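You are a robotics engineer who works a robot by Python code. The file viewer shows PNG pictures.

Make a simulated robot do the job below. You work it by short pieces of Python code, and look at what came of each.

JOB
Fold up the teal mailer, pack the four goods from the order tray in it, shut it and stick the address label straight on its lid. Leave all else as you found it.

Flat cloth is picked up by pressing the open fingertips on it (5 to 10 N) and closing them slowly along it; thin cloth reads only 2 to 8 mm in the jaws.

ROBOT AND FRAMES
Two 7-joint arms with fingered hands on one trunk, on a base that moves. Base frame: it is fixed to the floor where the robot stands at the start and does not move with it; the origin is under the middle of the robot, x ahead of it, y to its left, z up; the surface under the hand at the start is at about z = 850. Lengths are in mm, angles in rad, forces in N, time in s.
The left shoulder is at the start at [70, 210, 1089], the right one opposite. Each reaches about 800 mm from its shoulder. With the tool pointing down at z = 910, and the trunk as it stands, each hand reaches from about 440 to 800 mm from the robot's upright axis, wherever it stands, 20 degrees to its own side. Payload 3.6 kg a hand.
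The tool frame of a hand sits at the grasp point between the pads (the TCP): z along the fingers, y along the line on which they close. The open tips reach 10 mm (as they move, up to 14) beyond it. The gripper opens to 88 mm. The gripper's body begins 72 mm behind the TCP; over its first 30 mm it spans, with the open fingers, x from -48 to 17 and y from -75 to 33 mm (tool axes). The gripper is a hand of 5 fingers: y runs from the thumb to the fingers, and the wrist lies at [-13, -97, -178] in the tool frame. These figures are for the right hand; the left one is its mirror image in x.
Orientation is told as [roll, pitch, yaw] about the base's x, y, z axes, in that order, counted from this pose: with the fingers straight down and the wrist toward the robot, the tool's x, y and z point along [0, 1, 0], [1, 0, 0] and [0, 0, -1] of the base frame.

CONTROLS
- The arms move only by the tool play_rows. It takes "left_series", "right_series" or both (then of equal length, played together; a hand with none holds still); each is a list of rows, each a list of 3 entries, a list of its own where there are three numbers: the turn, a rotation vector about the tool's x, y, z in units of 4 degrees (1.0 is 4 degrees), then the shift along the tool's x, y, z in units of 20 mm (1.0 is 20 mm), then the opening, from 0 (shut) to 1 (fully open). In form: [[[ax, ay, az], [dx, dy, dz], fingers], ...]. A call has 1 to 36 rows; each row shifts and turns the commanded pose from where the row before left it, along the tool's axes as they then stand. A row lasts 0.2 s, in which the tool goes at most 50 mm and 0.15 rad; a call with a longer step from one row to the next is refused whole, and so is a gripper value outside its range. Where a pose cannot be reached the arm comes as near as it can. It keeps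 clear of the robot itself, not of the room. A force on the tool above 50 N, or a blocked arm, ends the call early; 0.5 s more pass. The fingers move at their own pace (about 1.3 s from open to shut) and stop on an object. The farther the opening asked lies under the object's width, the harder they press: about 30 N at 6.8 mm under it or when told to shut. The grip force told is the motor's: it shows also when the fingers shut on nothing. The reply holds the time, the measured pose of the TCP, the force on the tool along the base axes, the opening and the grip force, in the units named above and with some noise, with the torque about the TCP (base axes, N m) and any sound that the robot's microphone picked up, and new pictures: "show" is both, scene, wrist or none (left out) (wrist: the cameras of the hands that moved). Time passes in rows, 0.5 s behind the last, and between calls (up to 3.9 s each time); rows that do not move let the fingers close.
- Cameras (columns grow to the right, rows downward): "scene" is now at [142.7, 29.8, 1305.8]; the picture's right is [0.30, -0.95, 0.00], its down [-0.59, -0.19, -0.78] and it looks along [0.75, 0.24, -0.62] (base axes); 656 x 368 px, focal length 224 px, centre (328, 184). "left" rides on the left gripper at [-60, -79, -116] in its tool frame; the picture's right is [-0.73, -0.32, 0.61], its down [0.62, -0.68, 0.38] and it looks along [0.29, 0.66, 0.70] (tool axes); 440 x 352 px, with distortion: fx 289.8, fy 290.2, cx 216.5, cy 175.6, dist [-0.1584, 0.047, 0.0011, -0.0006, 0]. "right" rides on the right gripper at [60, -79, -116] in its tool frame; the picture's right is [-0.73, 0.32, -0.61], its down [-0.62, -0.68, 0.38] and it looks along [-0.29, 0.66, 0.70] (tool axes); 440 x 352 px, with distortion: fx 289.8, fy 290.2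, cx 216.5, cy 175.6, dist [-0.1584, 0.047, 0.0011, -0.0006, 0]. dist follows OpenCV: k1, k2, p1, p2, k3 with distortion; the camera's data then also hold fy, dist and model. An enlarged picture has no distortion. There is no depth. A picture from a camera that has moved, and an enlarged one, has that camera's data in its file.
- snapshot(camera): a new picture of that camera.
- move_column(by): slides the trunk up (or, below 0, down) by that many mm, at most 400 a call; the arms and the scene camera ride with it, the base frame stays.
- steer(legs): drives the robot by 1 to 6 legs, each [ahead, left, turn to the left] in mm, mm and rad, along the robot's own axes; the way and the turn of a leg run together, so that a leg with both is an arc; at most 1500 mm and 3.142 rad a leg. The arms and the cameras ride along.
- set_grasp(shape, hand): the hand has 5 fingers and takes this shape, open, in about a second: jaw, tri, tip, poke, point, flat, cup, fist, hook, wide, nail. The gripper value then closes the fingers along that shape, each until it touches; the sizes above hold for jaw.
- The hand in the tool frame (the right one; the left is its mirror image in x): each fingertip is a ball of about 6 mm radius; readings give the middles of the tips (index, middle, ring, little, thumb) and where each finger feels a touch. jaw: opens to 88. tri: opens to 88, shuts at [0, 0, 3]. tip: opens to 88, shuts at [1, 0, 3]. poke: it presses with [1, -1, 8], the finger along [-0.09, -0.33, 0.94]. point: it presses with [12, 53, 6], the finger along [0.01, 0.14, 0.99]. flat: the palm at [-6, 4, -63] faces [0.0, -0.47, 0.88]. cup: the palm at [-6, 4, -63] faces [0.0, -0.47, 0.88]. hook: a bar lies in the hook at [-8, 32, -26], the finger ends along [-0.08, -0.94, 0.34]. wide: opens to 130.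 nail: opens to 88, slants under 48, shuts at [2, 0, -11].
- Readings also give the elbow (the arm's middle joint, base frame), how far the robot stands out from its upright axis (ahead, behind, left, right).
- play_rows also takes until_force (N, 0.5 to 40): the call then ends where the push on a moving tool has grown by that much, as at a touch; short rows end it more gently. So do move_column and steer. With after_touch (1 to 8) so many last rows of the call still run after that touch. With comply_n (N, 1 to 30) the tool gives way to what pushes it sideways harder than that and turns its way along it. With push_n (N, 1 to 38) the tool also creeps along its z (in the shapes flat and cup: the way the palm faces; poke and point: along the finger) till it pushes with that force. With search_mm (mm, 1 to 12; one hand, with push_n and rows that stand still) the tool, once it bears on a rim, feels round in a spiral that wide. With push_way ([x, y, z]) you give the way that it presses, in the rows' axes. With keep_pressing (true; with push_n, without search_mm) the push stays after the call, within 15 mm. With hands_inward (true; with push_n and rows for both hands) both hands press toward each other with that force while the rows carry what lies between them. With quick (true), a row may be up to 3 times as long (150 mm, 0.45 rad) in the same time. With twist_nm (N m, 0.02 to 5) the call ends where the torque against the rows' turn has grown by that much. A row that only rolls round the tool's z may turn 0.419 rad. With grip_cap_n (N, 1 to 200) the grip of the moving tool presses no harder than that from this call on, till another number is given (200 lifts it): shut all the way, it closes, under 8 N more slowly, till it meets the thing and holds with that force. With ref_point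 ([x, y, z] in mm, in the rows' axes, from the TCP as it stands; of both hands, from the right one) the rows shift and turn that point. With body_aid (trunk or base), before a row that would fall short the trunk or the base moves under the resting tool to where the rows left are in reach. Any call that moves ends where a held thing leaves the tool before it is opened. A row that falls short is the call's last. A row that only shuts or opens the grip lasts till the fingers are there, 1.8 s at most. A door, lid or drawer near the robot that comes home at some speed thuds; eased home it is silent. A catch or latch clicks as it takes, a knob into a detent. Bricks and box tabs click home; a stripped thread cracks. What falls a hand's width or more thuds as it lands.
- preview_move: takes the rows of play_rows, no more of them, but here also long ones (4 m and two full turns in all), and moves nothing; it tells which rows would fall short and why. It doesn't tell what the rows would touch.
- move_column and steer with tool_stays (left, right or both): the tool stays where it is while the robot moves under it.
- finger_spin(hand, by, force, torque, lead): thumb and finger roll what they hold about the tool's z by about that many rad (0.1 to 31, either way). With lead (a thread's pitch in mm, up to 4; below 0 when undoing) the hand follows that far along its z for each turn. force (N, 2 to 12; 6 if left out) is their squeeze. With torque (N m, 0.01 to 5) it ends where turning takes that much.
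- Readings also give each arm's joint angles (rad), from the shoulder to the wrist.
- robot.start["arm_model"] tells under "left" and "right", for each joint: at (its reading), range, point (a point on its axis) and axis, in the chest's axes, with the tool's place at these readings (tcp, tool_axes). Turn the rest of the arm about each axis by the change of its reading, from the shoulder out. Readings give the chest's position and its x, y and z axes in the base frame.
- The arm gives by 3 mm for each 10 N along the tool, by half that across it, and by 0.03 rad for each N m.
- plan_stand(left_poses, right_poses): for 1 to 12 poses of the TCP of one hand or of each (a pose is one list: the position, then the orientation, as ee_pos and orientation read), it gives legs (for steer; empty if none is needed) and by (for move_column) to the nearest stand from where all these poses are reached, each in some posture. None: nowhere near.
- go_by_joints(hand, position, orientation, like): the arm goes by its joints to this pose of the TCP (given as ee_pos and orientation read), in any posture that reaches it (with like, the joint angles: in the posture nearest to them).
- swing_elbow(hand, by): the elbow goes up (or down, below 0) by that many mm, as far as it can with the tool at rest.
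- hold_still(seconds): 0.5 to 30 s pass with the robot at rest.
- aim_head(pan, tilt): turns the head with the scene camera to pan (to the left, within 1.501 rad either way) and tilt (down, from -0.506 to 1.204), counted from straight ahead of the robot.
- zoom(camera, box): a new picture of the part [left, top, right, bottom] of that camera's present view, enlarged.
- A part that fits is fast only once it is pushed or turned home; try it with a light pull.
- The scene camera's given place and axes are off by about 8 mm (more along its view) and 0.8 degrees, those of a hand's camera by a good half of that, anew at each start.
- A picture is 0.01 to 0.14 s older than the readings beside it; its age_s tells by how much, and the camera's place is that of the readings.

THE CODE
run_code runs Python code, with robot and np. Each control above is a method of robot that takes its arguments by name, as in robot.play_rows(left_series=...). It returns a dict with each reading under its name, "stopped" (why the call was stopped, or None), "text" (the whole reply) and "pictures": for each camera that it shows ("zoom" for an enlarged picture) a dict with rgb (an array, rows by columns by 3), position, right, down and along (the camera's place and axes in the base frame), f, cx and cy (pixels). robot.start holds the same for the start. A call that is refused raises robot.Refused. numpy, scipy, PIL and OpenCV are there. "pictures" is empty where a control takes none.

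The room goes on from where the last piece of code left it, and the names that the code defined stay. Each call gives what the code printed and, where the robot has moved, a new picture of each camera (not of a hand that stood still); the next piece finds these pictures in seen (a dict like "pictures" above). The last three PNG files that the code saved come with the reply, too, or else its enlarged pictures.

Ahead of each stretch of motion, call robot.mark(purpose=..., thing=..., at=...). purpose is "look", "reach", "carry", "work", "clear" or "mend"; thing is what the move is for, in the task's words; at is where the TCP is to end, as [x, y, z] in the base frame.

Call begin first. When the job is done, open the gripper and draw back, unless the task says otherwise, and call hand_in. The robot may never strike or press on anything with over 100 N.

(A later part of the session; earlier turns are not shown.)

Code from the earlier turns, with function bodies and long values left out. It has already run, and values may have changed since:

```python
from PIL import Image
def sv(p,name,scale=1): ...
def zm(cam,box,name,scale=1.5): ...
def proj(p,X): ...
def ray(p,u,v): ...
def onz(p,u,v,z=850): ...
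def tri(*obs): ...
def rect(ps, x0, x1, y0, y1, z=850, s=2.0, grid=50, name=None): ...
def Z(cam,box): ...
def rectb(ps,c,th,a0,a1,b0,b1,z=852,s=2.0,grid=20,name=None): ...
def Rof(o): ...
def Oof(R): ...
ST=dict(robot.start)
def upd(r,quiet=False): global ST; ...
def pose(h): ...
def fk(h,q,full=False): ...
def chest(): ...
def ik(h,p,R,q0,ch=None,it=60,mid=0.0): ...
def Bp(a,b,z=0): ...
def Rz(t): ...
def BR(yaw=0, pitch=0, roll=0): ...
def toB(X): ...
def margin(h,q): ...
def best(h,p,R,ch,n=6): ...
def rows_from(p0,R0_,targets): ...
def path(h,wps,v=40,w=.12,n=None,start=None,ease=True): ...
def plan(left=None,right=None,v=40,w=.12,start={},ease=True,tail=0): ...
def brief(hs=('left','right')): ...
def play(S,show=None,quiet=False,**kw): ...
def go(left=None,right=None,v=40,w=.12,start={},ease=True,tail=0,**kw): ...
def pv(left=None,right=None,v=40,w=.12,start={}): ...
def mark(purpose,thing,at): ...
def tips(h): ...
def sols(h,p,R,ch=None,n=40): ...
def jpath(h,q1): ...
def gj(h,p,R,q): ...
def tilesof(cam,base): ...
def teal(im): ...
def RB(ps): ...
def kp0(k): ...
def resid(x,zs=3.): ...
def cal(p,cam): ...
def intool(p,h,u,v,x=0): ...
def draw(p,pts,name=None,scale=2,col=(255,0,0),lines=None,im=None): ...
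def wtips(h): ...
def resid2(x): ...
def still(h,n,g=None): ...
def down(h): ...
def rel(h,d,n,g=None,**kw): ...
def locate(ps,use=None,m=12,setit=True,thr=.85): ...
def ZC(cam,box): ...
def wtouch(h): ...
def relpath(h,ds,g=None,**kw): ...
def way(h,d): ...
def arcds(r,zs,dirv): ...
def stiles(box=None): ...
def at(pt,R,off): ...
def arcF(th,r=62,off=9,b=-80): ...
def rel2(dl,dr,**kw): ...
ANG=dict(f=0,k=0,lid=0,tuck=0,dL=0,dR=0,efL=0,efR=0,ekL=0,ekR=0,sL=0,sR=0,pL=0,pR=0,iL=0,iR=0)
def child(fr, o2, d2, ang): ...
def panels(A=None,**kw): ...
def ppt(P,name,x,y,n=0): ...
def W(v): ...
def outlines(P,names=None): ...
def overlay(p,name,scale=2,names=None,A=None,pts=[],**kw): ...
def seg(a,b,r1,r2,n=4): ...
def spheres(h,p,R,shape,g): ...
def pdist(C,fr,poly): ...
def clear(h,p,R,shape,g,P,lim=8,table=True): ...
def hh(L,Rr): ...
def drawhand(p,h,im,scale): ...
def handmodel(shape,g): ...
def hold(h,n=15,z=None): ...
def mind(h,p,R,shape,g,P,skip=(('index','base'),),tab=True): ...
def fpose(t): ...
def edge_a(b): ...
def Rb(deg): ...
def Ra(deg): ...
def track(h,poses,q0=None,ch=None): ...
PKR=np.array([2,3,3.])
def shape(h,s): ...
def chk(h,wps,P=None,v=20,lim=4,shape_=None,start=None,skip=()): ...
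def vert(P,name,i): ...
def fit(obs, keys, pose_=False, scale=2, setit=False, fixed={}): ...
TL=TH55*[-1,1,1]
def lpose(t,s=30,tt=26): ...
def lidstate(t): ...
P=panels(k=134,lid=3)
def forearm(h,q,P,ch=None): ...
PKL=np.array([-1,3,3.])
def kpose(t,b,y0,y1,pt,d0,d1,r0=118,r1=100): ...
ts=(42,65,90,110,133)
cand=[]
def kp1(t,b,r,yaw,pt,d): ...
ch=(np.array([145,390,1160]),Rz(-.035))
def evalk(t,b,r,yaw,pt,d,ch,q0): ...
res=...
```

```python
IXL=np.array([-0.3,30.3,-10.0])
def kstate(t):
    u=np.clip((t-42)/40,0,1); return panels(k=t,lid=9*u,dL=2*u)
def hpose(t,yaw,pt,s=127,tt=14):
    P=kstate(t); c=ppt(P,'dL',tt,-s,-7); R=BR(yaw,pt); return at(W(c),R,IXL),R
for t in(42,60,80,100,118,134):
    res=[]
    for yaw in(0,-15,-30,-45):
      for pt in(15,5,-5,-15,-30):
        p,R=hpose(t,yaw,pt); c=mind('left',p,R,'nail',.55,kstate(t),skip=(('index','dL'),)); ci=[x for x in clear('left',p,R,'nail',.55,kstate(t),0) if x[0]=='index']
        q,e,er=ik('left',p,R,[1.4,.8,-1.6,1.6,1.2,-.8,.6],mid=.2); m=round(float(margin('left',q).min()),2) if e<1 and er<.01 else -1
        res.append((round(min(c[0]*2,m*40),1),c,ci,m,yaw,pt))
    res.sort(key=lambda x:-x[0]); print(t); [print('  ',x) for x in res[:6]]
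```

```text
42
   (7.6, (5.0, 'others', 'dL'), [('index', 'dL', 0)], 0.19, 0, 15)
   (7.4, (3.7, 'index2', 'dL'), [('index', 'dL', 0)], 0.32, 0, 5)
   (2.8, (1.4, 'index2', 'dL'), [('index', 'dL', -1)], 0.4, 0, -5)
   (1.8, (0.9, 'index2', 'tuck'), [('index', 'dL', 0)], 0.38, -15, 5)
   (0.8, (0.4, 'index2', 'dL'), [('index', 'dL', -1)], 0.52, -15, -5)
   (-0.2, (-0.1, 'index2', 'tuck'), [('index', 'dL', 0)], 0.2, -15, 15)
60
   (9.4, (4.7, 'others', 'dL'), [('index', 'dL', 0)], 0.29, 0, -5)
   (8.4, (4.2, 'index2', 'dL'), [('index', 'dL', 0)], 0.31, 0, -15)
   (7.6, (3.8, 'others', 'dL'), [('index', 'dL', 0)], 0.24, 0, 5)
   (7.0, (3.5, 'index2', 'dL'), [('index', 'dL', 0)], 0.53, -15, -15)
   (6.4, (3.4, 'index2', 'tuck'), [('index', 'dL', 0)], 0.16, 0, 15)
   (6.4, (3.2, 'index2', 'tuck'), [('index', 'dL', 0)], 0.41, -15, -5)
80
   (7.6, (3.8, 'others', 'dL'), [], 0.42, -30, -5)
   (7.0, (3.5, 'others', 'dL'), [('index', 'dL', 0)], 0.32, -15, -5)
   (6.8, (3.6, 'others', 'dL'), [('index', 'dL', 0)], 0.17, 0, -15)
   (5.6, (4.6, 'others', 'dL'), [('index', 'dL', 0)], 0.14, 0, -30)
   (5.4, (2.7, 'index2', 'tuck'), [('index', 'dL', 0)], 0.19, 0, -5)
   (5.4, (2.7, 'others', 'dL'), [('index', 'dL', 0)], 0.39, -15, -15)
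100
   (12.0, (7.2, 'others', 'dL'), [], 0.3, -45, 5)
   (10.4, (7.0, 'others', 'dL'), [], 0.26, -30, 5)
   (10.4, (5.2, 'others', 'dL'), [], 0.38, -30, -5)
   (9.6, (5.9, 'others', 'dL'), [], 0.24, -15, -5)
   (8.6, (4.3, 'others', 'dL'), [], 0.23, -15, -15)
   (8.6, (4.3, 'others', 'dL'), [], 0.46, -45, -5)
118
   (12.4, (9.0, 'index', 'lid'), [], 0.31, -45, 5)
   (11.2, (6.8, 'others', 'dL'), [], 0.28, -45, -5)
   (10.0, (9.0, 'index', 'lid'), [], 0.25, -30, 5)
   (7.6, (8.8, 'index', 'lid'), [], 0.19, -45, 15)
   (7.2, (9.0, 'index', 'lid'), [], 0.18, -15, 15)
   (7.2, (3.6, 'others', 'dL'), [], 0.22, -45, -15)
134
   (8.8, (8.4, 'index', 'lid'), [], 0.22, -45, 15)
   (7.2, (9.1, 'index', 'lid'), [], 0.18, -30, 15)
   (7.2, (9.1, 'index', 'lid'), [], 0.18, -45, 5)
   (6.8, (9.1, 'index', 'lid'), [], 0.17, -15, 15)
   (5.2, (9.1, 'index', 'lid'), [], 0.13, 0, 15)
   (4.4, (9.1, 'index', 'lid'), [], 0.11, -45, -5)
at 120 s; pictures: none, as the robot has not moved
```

```python
def cmdpose(h):
    p,R=pose(h); F=np.array(ST[h+'_force'])
    if np.linalg.norm(F)<3: return p,R
    z=R[:,2]; Fz=(F@z)*z; return p-Fz*.33-(F-Fz)*.2,R
def ST2(): return {h:cmdpose(h) for h in('left','right')}
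P=panels(); R40=pose('left')[1]
def flap(t,s,n,P=None): return W(ppt(P or panels(),'dL',t,-s,n))
Rh=BR(-4,5)
Lw=[(at(flap(52,18,-9),R40,TL),R40),(at(flap(82,12,0),R40,TL),R40),(at(flap(85,45,50),BR(-50,-28),TL),BR(-50,-28)),(at(flap(28,150,28),BR(-12,0),IXL),BR(-12,0)),(at(flap(17,156,-7),Rh,IXL),Rh),(at(flap(15,128,-9),Rh,IXL),Rh)]
chk('left',Lw,v=10,lim=3)
RH3=BR(78,-15); H3=at(Bp(5,-222,8),RH3,PKR)
Rw=[(pose('right')[0]+[0,0,18],),(H3+[0,25,24],RH3),(H3+[0,0,8],RH3)]
chk('right',Rw,lim=4,skip=(('index','base'),('index','table')))
r=pv(Lw,Rw,v=25,start=ST2())
```

```text
left 28 [(0, [('thumb', 'dL', -1)]), (1, [('thumb', 'dL', 2)]), (26, [('index', 'dL', 3)]), (27, [('index', 'dL', 2)])]
right 12 []
18 rows: every row is in reach
left fingertips at the last pose, as now bent (base frame): [[757.0, 528.0, 983.0], [727.0, 539.0, 1014.0], [726.0, 552.0, 1022.0], [726.0, 562.0, 1027.0], [696.0, 534.0, 989.0]]
right fingertips at the last pose, as now bent (base frame): [[519.0, 186.0, 864.0], [525.0, 170.0, 904.0], [537.0, 162.0, 910.0], [546.0, 158.0, 915.0], [513.0, 174.0, 900.0]]
at 120 s; pictures: scene
```

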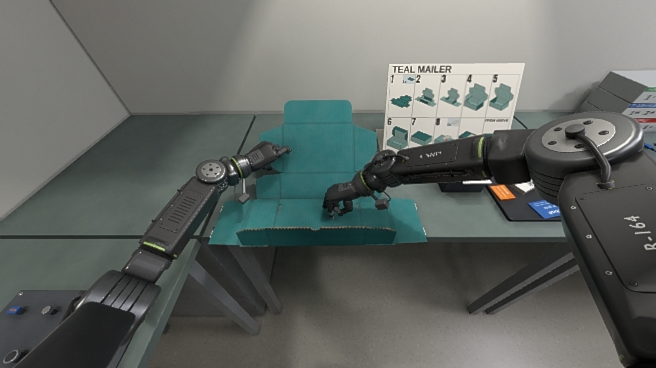

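```python
mark('reach','teal mailer back wall',Lw[3][0])
go(Lw[:4],v=25)
mark('work','teal mailer (hold it)',H3)
go(right=Rw,v=30,start=ST2()); hold('right',25)
US=[0,1,2,3,4,5,6,7,13,14,15,16,25,26]
locate(stiles(),use=US)
ps=ZC('scene',[200,90,440,250]); overlay(ps,'a.png')
pl=cal(robot.snapshot(camera='left')['pictures']['left'],'left'); overlay(pl,'b.png',names=['k','lid','dL','tuck','dR'])
```

```text
t 123.8 stopped: None {'right_still pressing with': 20, 'right_touch': [[-2.9, 3.9, 8.7], None, None, None, None], "left joints allow a turn about the tool's z of": [0.873, -1.222]}
l B [196.6 140.3 165.5] rpy [ -0.2   0.2 -12.2] F [-0.8  0.1 -0.3] w 48.0 g 0.0 mar [1.55 0.91 1.41 1.09 1.79 0.2  2.62] {}
t 126.6 stopped: None {"right joints allow a turn about the tool's z of": [0.698, -1.222]}
r B [   3.7 -224.7   18.9] rpy [  0.5 -14.4  78.1] F [ 0.5 -0.8  0.1] w 0.0 g 0.0 mar [1.26 1.33 0.33 0.95 2.56 0.75 1.5 ] {}
t 129.0 stopped: None {'left_mean force': [-0.03, 0.0, 0.05], 'right_mean force': [0.18, -0.69, 15.83], 'right_still pressing with': 25, 'right_touch': [[3.7, 3.2, 9.1], None, None, None, None], "right joints allow a turn about the tool's z of": [4.014, -1.222]}
r B [   5.2 -224.1   11.1] rpy [  0.3 -14.9  78.2] F [-1.4 -1.4 25. ] w 0.0 g 0.0 mar [1.31 1.32 0.35 0.99 2.57 0.74 1.54] {'right_touch': [[3.7, 3.2, 9.1], None, None, None, None]}
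touch [array([   2.7, -218. ,    3.1]), None, None, None, None]
n 9 shift [ 1.18 -0.54] turn deg -1.11 res 1.4 0.29
at 129 s; pictures: scene, right, left, a.png, b.png
```

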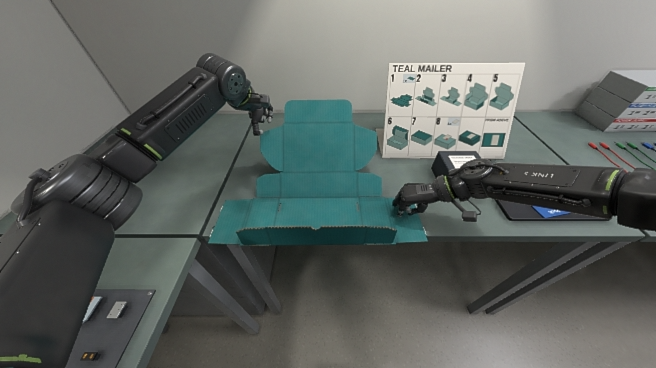

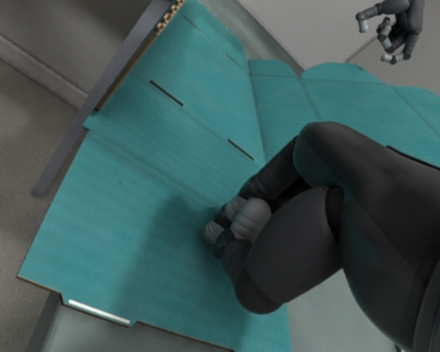

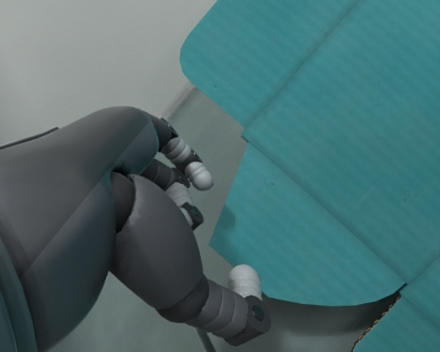

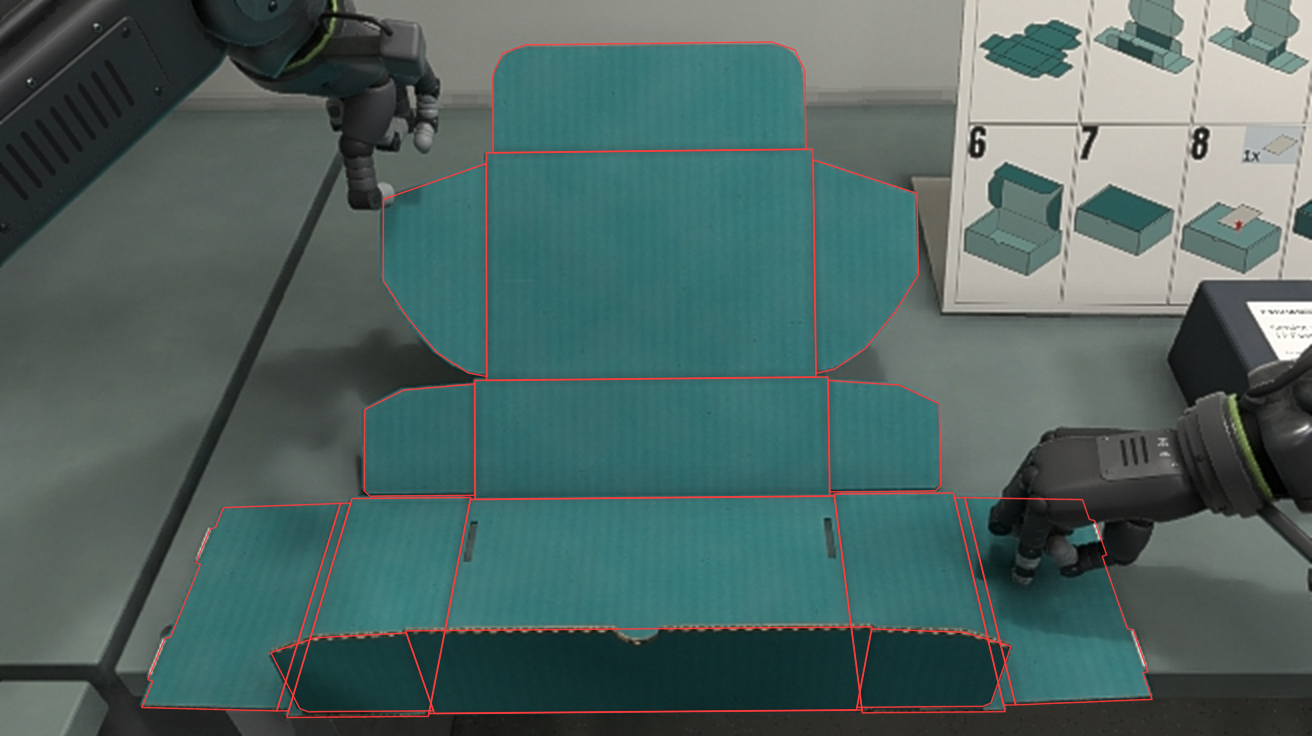

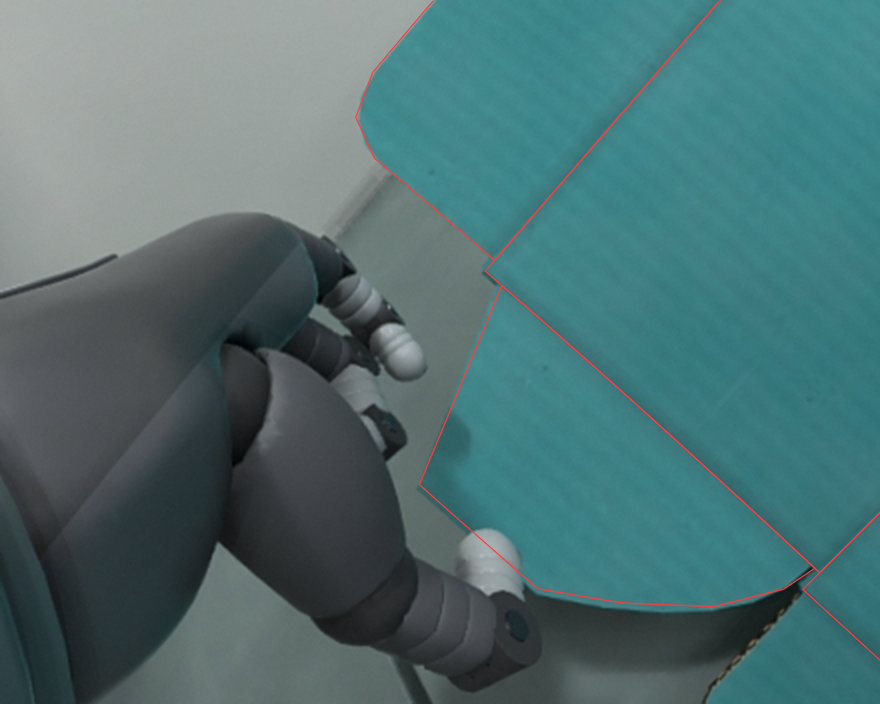

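```python
Rh=BR(-4,5)
Lw=[(at(flap(17,156,-7),Rh,IXL),Rh),(at(flap(15,127,-9),Rh,IXL),Rh)]
mark('reach','teal mailer back wall',Lw[-1][0])
go(Lw,v=14); print(wtouch('left'))
def hp(t): return hpose(t,np.interp(t,[42,70,100,134],[-4,-15,-36,-50]),np.interp(t,[42,70,100,134],[5,-3,1,10]),s=125,tt=np.interp(t,[42,100],[15,13]))
Lw=[hp(t) for t in (48,56,64,72,80,88,96,104,112)]
r=pv(Lw+[hp(t) for t in(120,128,134)],v=22)
if 'short' not in r['text']:
    mark('work','teal mailer back wall',Lw[-1][0])
    go(Lw,v=20,tail=3); print(wtouch('left'))
    ps=ZC('scene',[180,90,460,265]); overlay(ps,'a.png',k=112,lid=9,dL=2)
    pr=cal(robot.snapshot(camera='right')['pictures']['right'],'right'); overlay(pr,'b.png',k=112,lid=9,dL=2)
```

```text
t 131.0 stopped: None {'left_touch': [[-0.4, 27.8, -12.3], [8.5, 26.3, -18.9], None, None, None], 'right_still pressing with': 25, 'right_touch': [[4.5, 2.9, 8.6], None, None, None, None], "left joints allow a turn about the tool's z of": [0.698, -0.873]}
l B [205.5 125.7 125.4] rpy [-0.1  4.8 -4. ] F [ 2.4 -0.5  2.8] w 48.4 g 0.2 mar [1.56 0.76 1.38 0.89 1.85 0.18 2.54] {'left_touch': [[-0.4, 27.8, -12.3], [8.5, 26.3, -18.9], None, None, None]}
[array([234.1, 123.3, 135.3]), array([233.8, 132.3, 142. ]), None, None, None]
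17 rows: every row is in reach
left fingertips at the last pose, as now bent (base frame): [[450.0, 530.0, 988.0], [439.0, 557.0, 1023.0], [448.0, 566.0, 1030.0], [456.0, 573.0, 1035.0], [413.0, 578.0, 1000.0]]
t 135.3 stopped: None {'left_mean force': [0.73, -0.35, 0.7], 'left_touch': [[-3.7, 28.7, -3.2], None, None, None, None], 'right_mean force': [-3.63, -5.95, 24.05], 'right_still pressing with': 25, 'right_touch': [[3.8, 4.6, 8.9], None, None, None, None], "left joints allow a turn about the tool's z of": [1.396, -2.094]}
l B [-34.6 140.8 176.6] rpy [ -0.1   4.5 -40.7] F [1.  0.1 0.9] w 48.4 g 0.0 mar [1.58 1.45 1.37 0.43 1.43 0.15 2.68] {'left_touch': [[-3.7, 28.7, -3.2], None, None, None, None]}
[array([-15.1, 119.2, 177.6]), None, None, None, None]
at 135 s; pictures: scene, left, a.png, b.png
```

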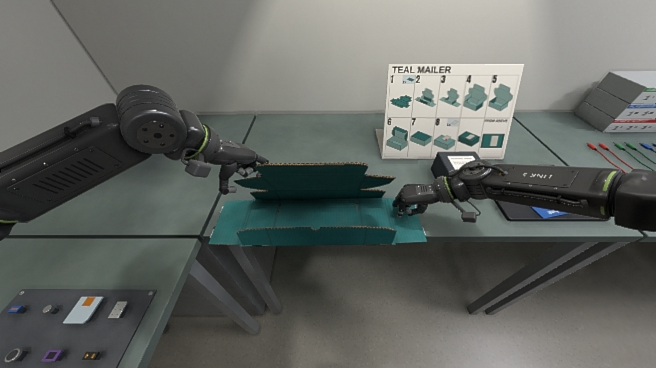

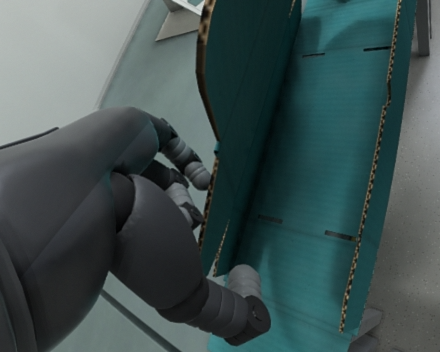

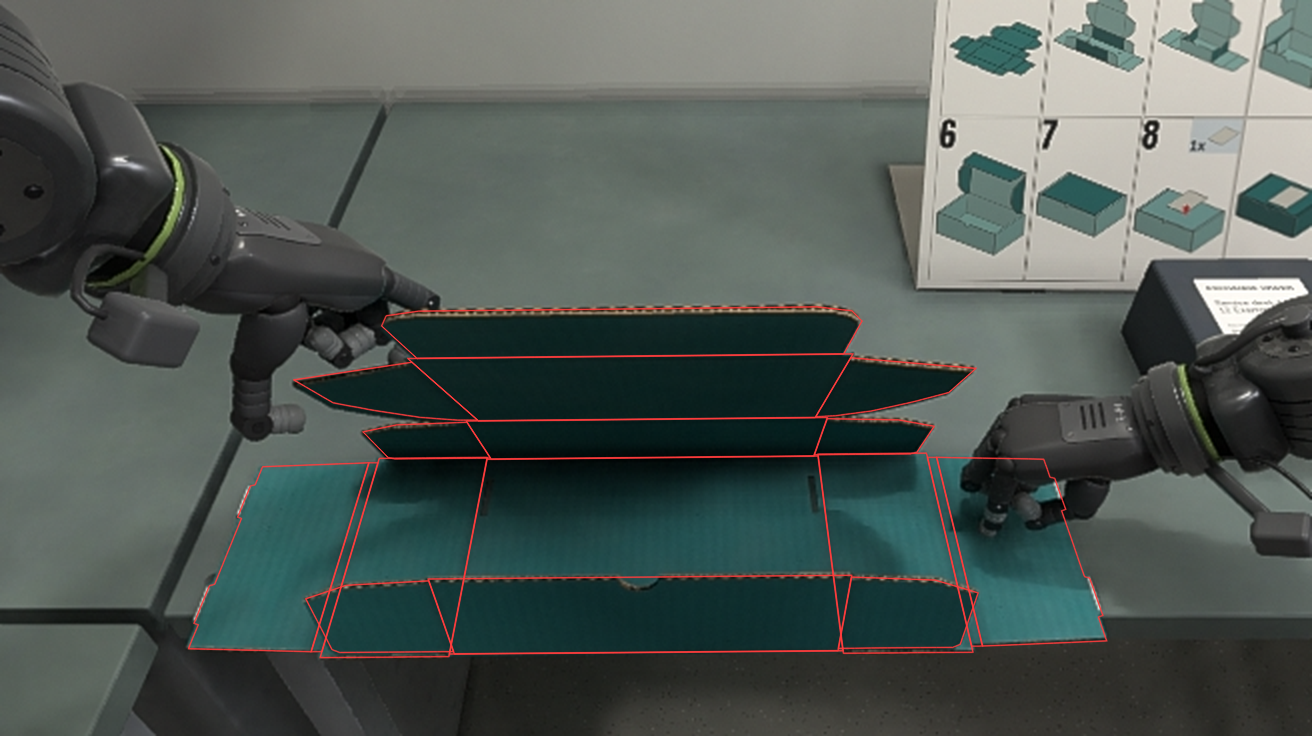

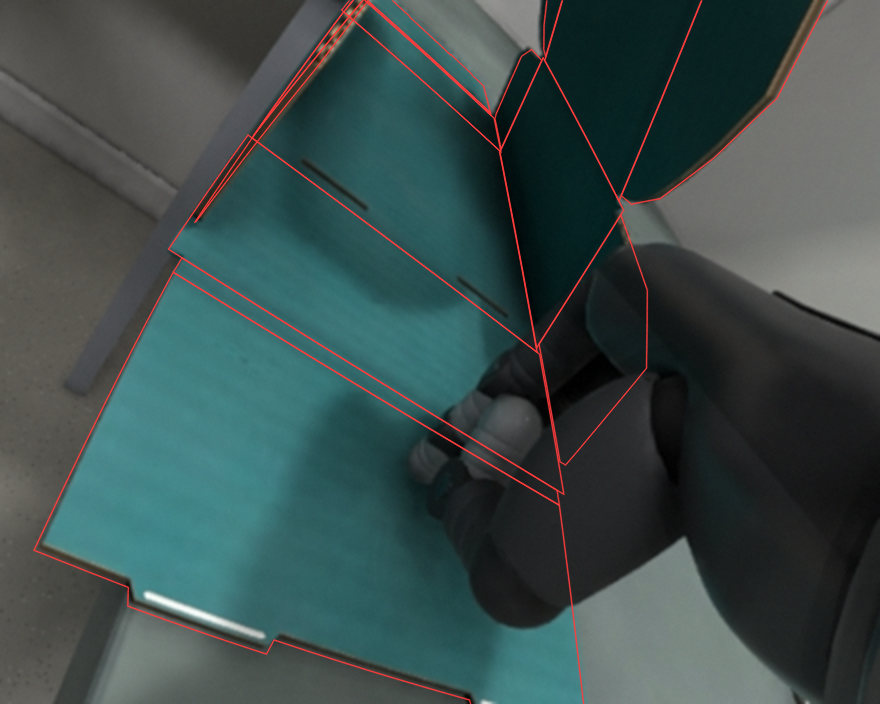

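```python
Lw=[hp(t) for t in (118,124,129.5)]
mark('work','teal mailer back wall',Lw[-1][0])
go(Lw,v=16,tail=2); print(wtouch('left'))
pr=cal(robot.snapshot(camera='right')['pictures']['right'],'right'); overlay(pr,'b.png',k=129.5,lid=9,dL=2)
def kstate(t):
    u=np.clip((t-90)/40,0,1); return panels(k=t,lid=9*u,dL=2*u)
Lw=[hp(t) for t in (122,113,104,96,88,84)]
mark('clear','teal mailer back wall',Lw[-1][0])
go(Lw,v=25,tail=2); print(wtouch('left'))
ANG['k']=90
locate(stiles(),use=US)
ps=ZC('scene',[180,90,460,265]); overlay(ps,'a.png')
pr=cal(robot.snapshot(camera='right')['pictures']['right'],'right'); overlay(pr,'c.png')
```

```text
t 136.8 stopped: None {'left_mean force': [1.06, -0.39, 0.23], 'left_touch': [[-3.3, 28.7, -4.9], None, None, None, None], 'right_mean force': [-3.52, -6.04, 24.36], 'right_still pressing with': 25, 'right_touch': [[4.4, 4.8, 8.9], None, None, None, None], "left joints allow a turn about the tool's z of": [1.571, -2.269]}
l B [-83.4 142.8 144.7] rpy [  0.1   8.7 -48.1] F [1.2 0.  0.3] w 47.9 g 0.1 mar [1.6  1.44 1.31 0.29 1.41 0.17 2.75] {'left_touch': [[-3.3, 28.7, -4.9], None, None, None, None]}
[array([-66.4, 118.9, 145.2]), None, None, None, None]
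t 139.0 stopped: None {'left_mean force': [0.78, 0.75, 2.99], 'left_touch': [None, [6.3, 13.5, -19.6], None, None, None], 'right_mean force': [-3.21, -5.6, 24.26], 'right_still pressing with': 25, 'right_touch': [[4.7, 4.5, 9.2], None, None, None, None], "left joints allow a turn about the tool's z of": [1.222, -1.745]}
l B [ 77. 136. 190.] rpy [ -0.1  -1.1 -24.9] F [0.4 1.2 3.3] w 47.9 g 0.1 mar [1.51 1.24 1.32 0.79 1.61 0.2  2.55] {'left_touch': [None, [6.3, 13.5, -19.6], None, None, None]}
[None, array([ 91.6, 136.2, 209.9]), None, None, None]
n 9 shift [-0.37  0.23] turn deg 0.11 res 3.6 0.15
at 139 s; pictures: scene, left, b.png, a.png, c.png
```

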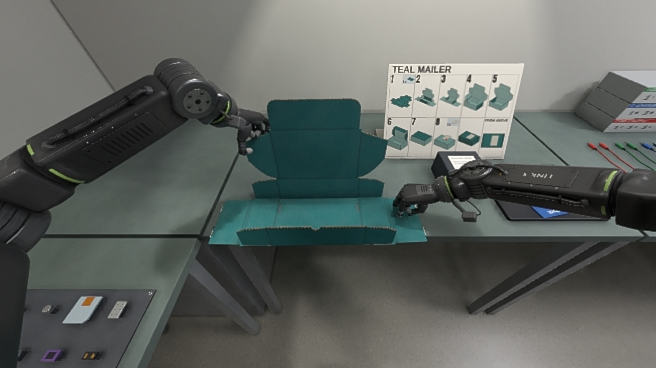

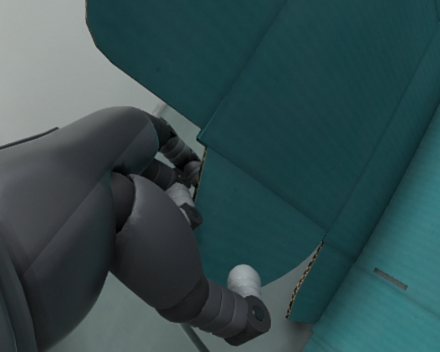

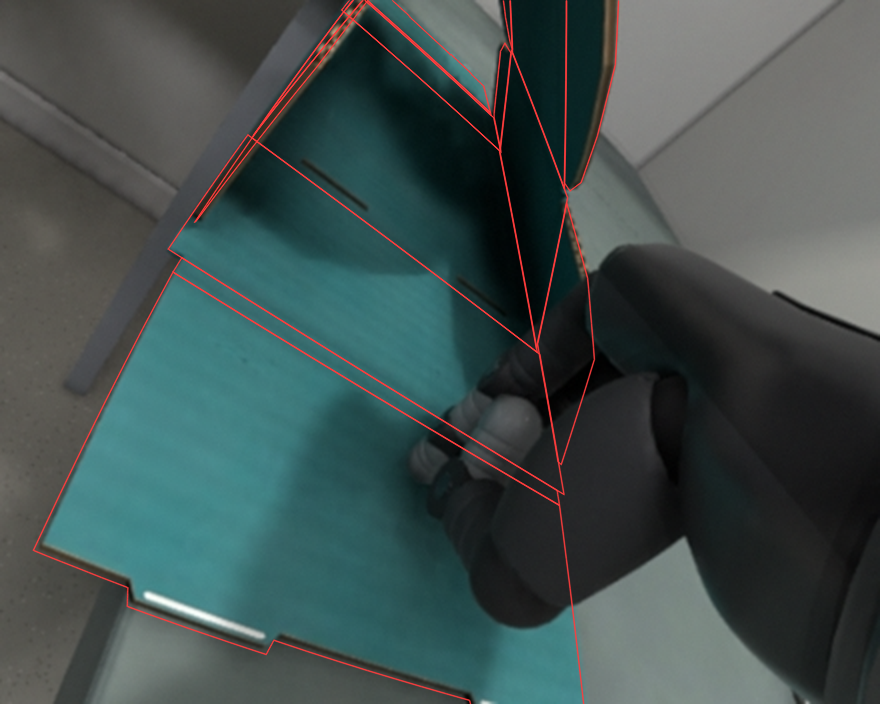

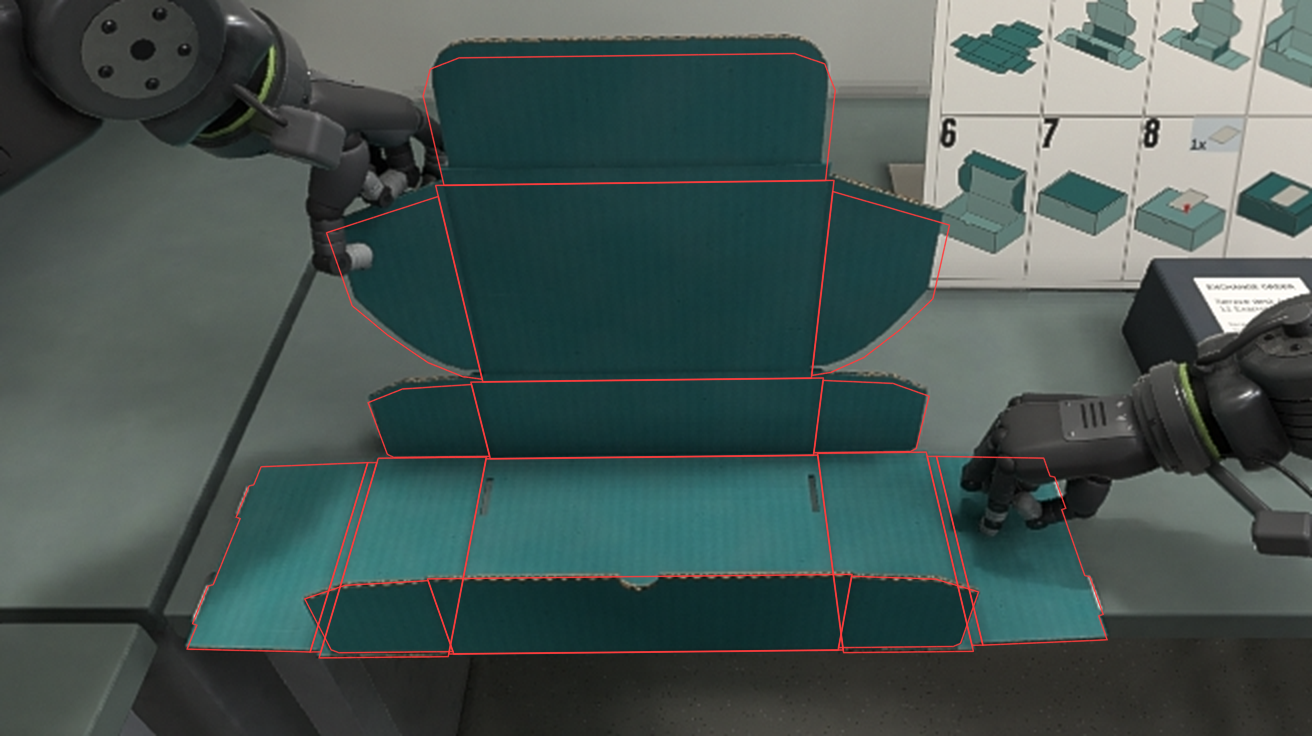

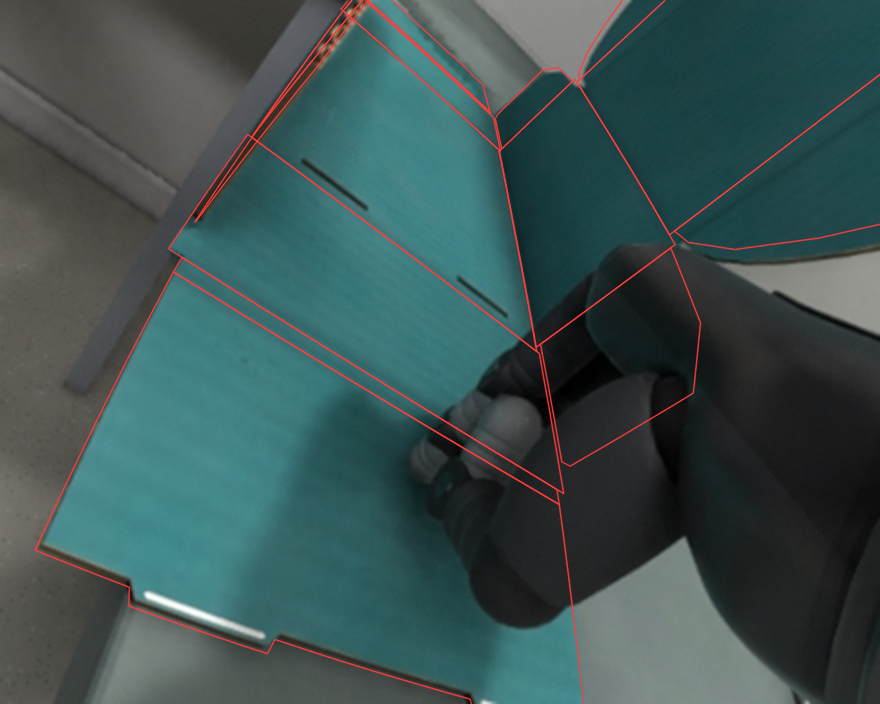

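```python
_hm2=handmodel
def handmodel(shape,g):
    M=_hm2(shape,g)
    if shape in('nail','tip','poke','point'):
        cur=lambda x,dz: seg([x,27,-74+dz],[x,31,-27+dz],8,7.5,5)+seg([x,31,-27+dz],[x,9,-27+dz],7.5,7.2,4)+[(np.array([x,-3,-38.+dz]),6.5)]
        M['others']=cur(-8,0)+cur(-22,-6)+cur(-35,-13)
    return M
p,R=pose('left'); b=toB(p)
Lw=[(Bp(b[0]-4,b[1]+3,b[2]+20),),(Bp(b[0]-12,b[1]+45,b[2]+24),BR(-32,-4)),(Bp(b[0]-10,b[1]+95,b[2]+5),BR(-42,-8))]
mark('clear','teal mailer back wall',Lw[-1][0])
go(Lw,v=25,tail=2)
ps=ZC('scene',[180,90,460,265]); overlay(ps,'a.png')
pr=cal(robot.snapshot(camera='right')['pictures']['right'],'right'); overlay(pr,'c.png')
pl=cal(robot.snapshot(camera='left')['pictures']['left'],'left'); overlay(pl,'b.png')
```

```text
t 140.9 stopped: None {'left_mean force': [-0.13, 0.03, -0.34], 'right_mean force': [-3.28, -6.3, 24.32], 'right_still pressing with': 25, 'right_touch': [[5.2, 5.3, 8.2], None, None, None, None], "left joints allow a turn about the tool's z of": [0.873, -2.269]}
l B [ 66.9 228.2 195.2] rpy [  0.1  -7.7 -42.1] F [ 0.8 -0.4 -0.1] w 47.9 g 0.1 mar [1.64 1.48 1.47 0.86 1.23 0.34 2.79] {}
at 141 s; pictures: scene, left, a.png, c.png, b.png
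```

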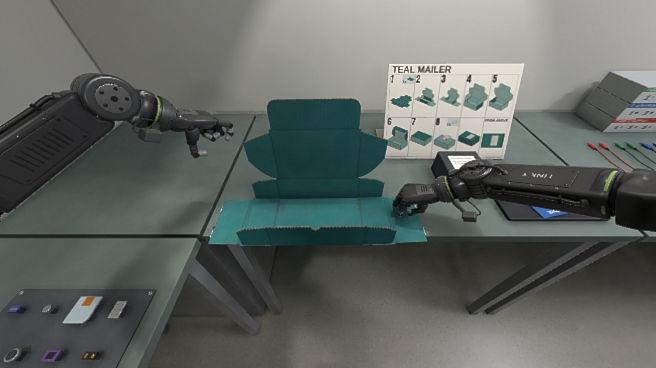

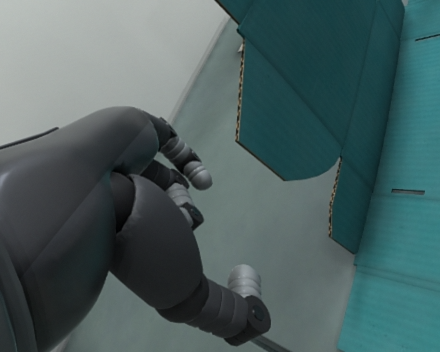

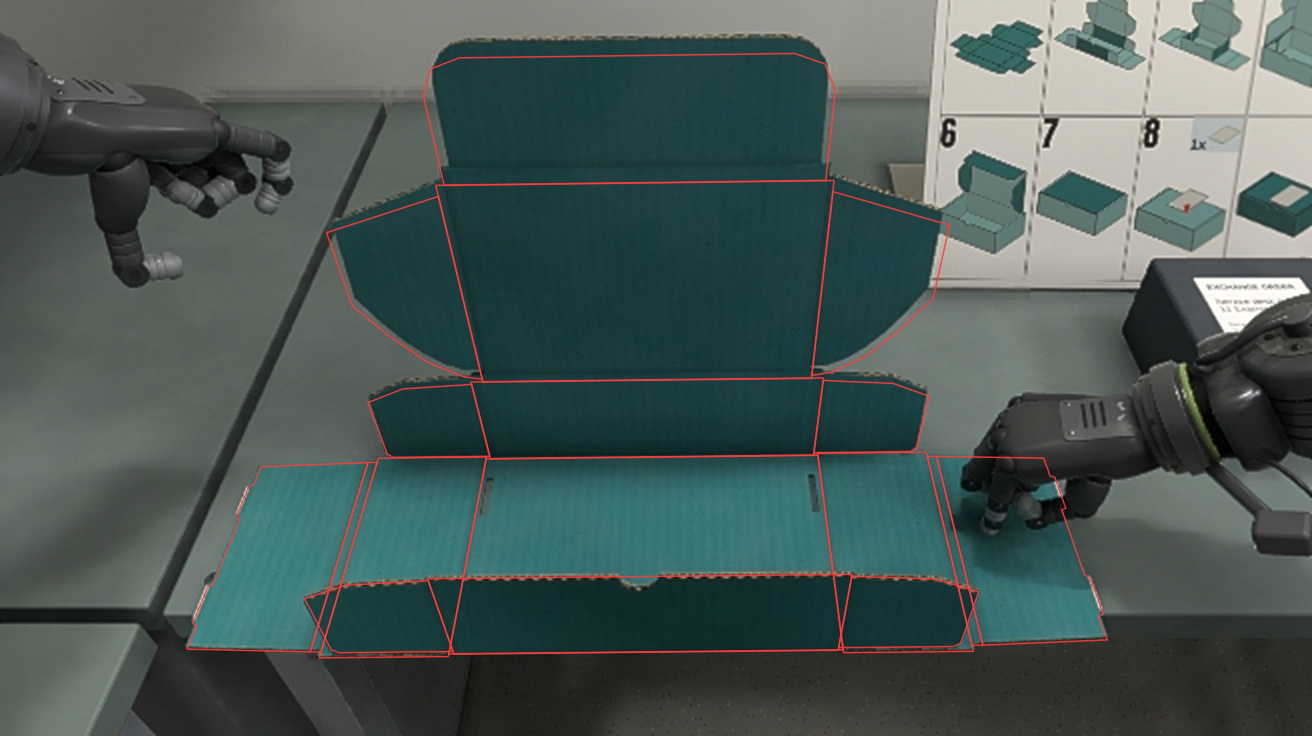

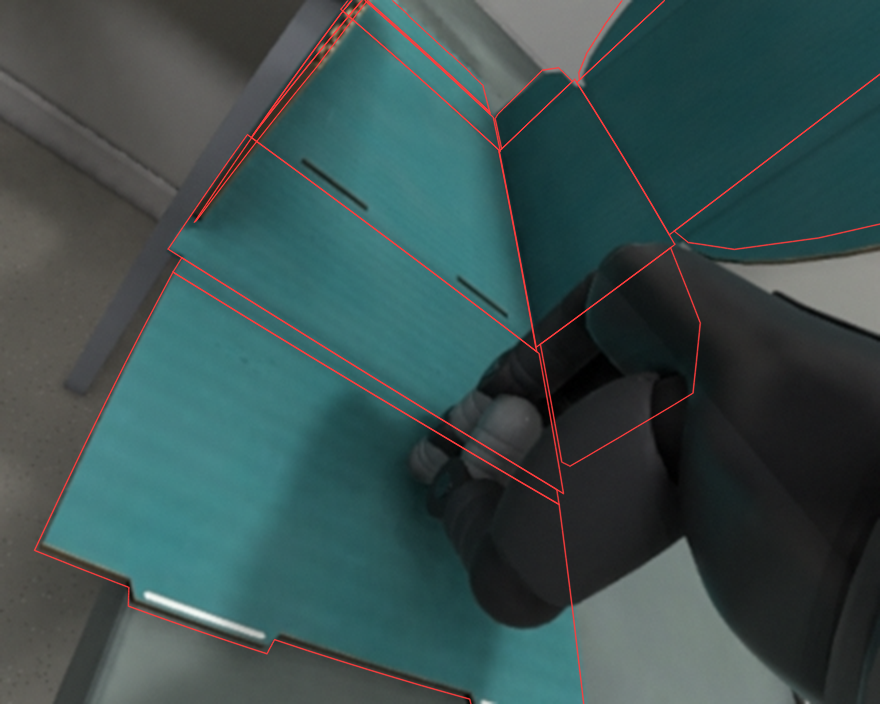

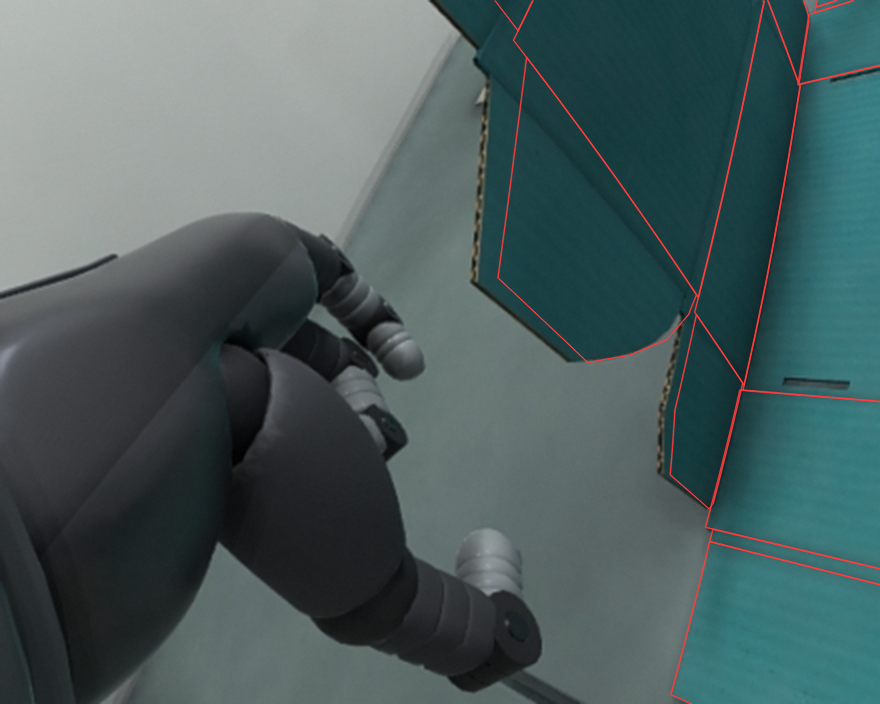

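```python
obs=[(pl,474,282,'dL',5),(pl,568,362,'dL',4),(pl,476,62,'lid',(149.5,107)),(ps,436,168,'lid',(149.5,107)),(ps,833,163,'lid',(149.5,-107)),(pl,660,474,'ekL',3)]
fit(obs[:3]+obs[5:],['k','lid'],setit=True)
mark('reach','teal mailer ears',Bp(86,178,15))
shape('left','point')
p=ZC('scene',[150,100,250,170]); im=overlay(p,None); Image.fromarray(drawhand(p,'left',im,2)).save('a.png'); sv(p,'c.png',2)
pl=cal(robot.snapshot(camera='left')['pictures']['left'],'left'); sv(pl,'b.png',2)
```

```text
{'k': 86.5, 'lid': -0.5} pose [] res mm [2.3 0.9 1.8 1.1]
left point None [[-12.8, 55.9, -1.7], [8.6, -6.2, -44.6], [20.1, -8.0, -49.7], [31.7, -9.1, -51.5], [-16.5, 29.0, -22.8]] 0.0
at 143 s; pictures: scene, left, a.png, c.png, b.png
```

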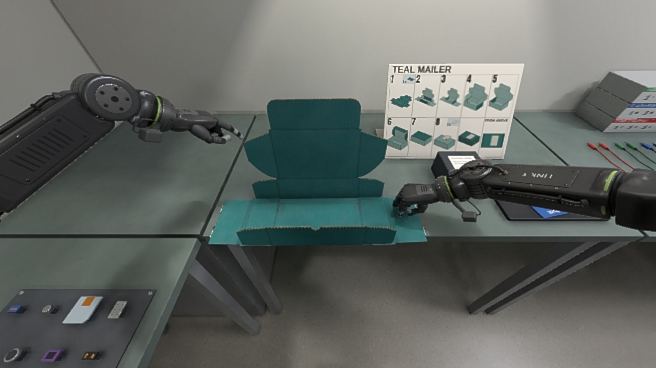

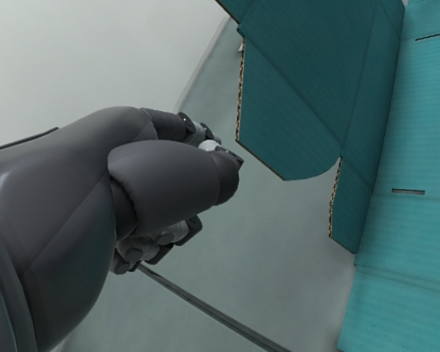

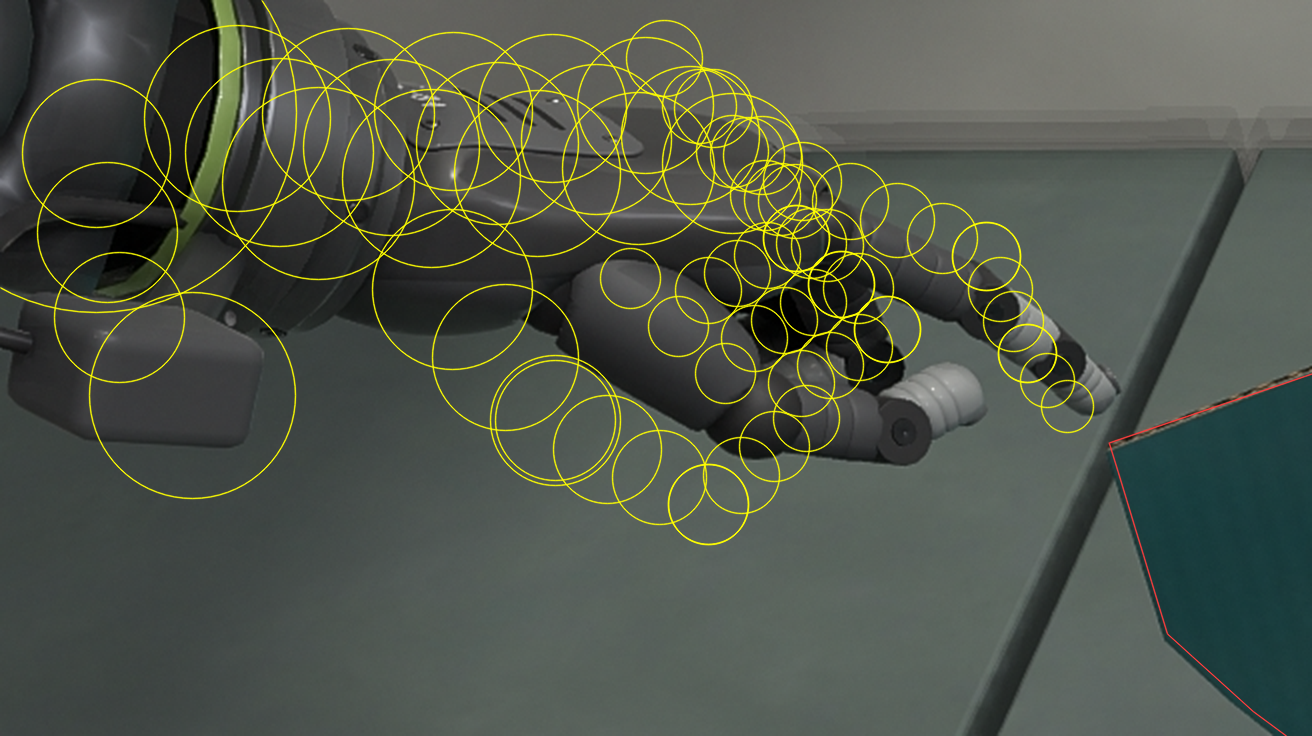

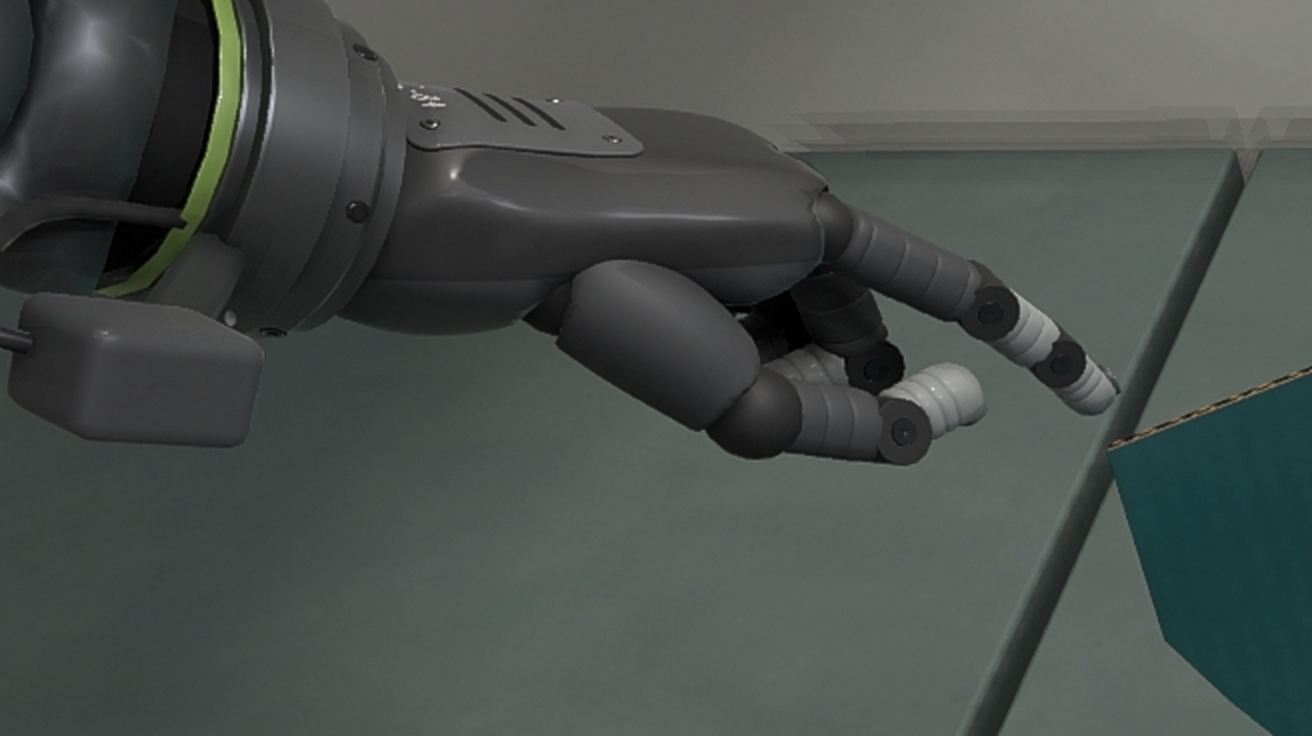

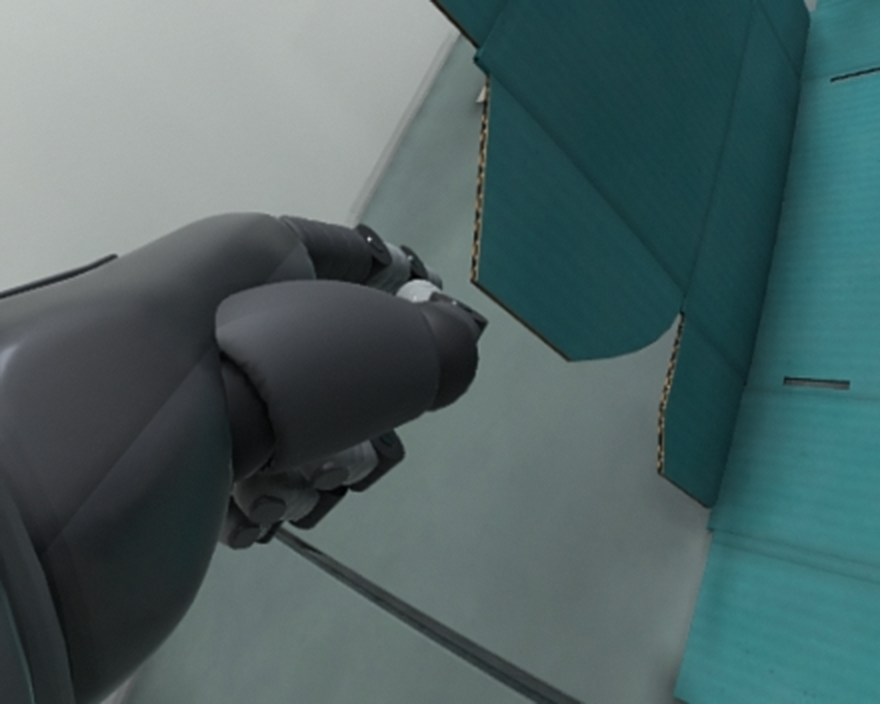

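```python
for n,u,v,xx in [('iMCP',830,225,-11),('iPIP',992,312,-19),('iDIP',1062,365,-18),('itip',1092,392,-12.5),('tCMC',565,305,-8),('tMCP',755,412,-13),('tIP',903,431,-24),('ttip',955,392,-16.5),('mPIP',878,368,1),('cam',135,370,-62),('palmlow',440,335,0),('ring',250,130,13)]:
    print(n,intool(p,'left',u/2,v/2,xx))
```

```text
iMCP [-11.   26.5 -65. ]
iPIP [-19.   44.9 -34.6]
iDIP [-18.   53.4 -13.8]
itip [-12.5  58.6   0.2]
tCMC [ -8.  -23.9 -76.6]
tMCP [-13.   -6.6 -40.3]
tIP [-24.   14.3 -25.6]
ttip [-16.5  30.1 -21.6]
mPIP [  1.   23.  -24.9]
cam [ -62.   -88.6 -130.5]
palmlow [  0.  -44.  -79.3]
ring [  13.   -46.6 -120.5]
at 143 s; pictures: none, as the robot has not moved
```

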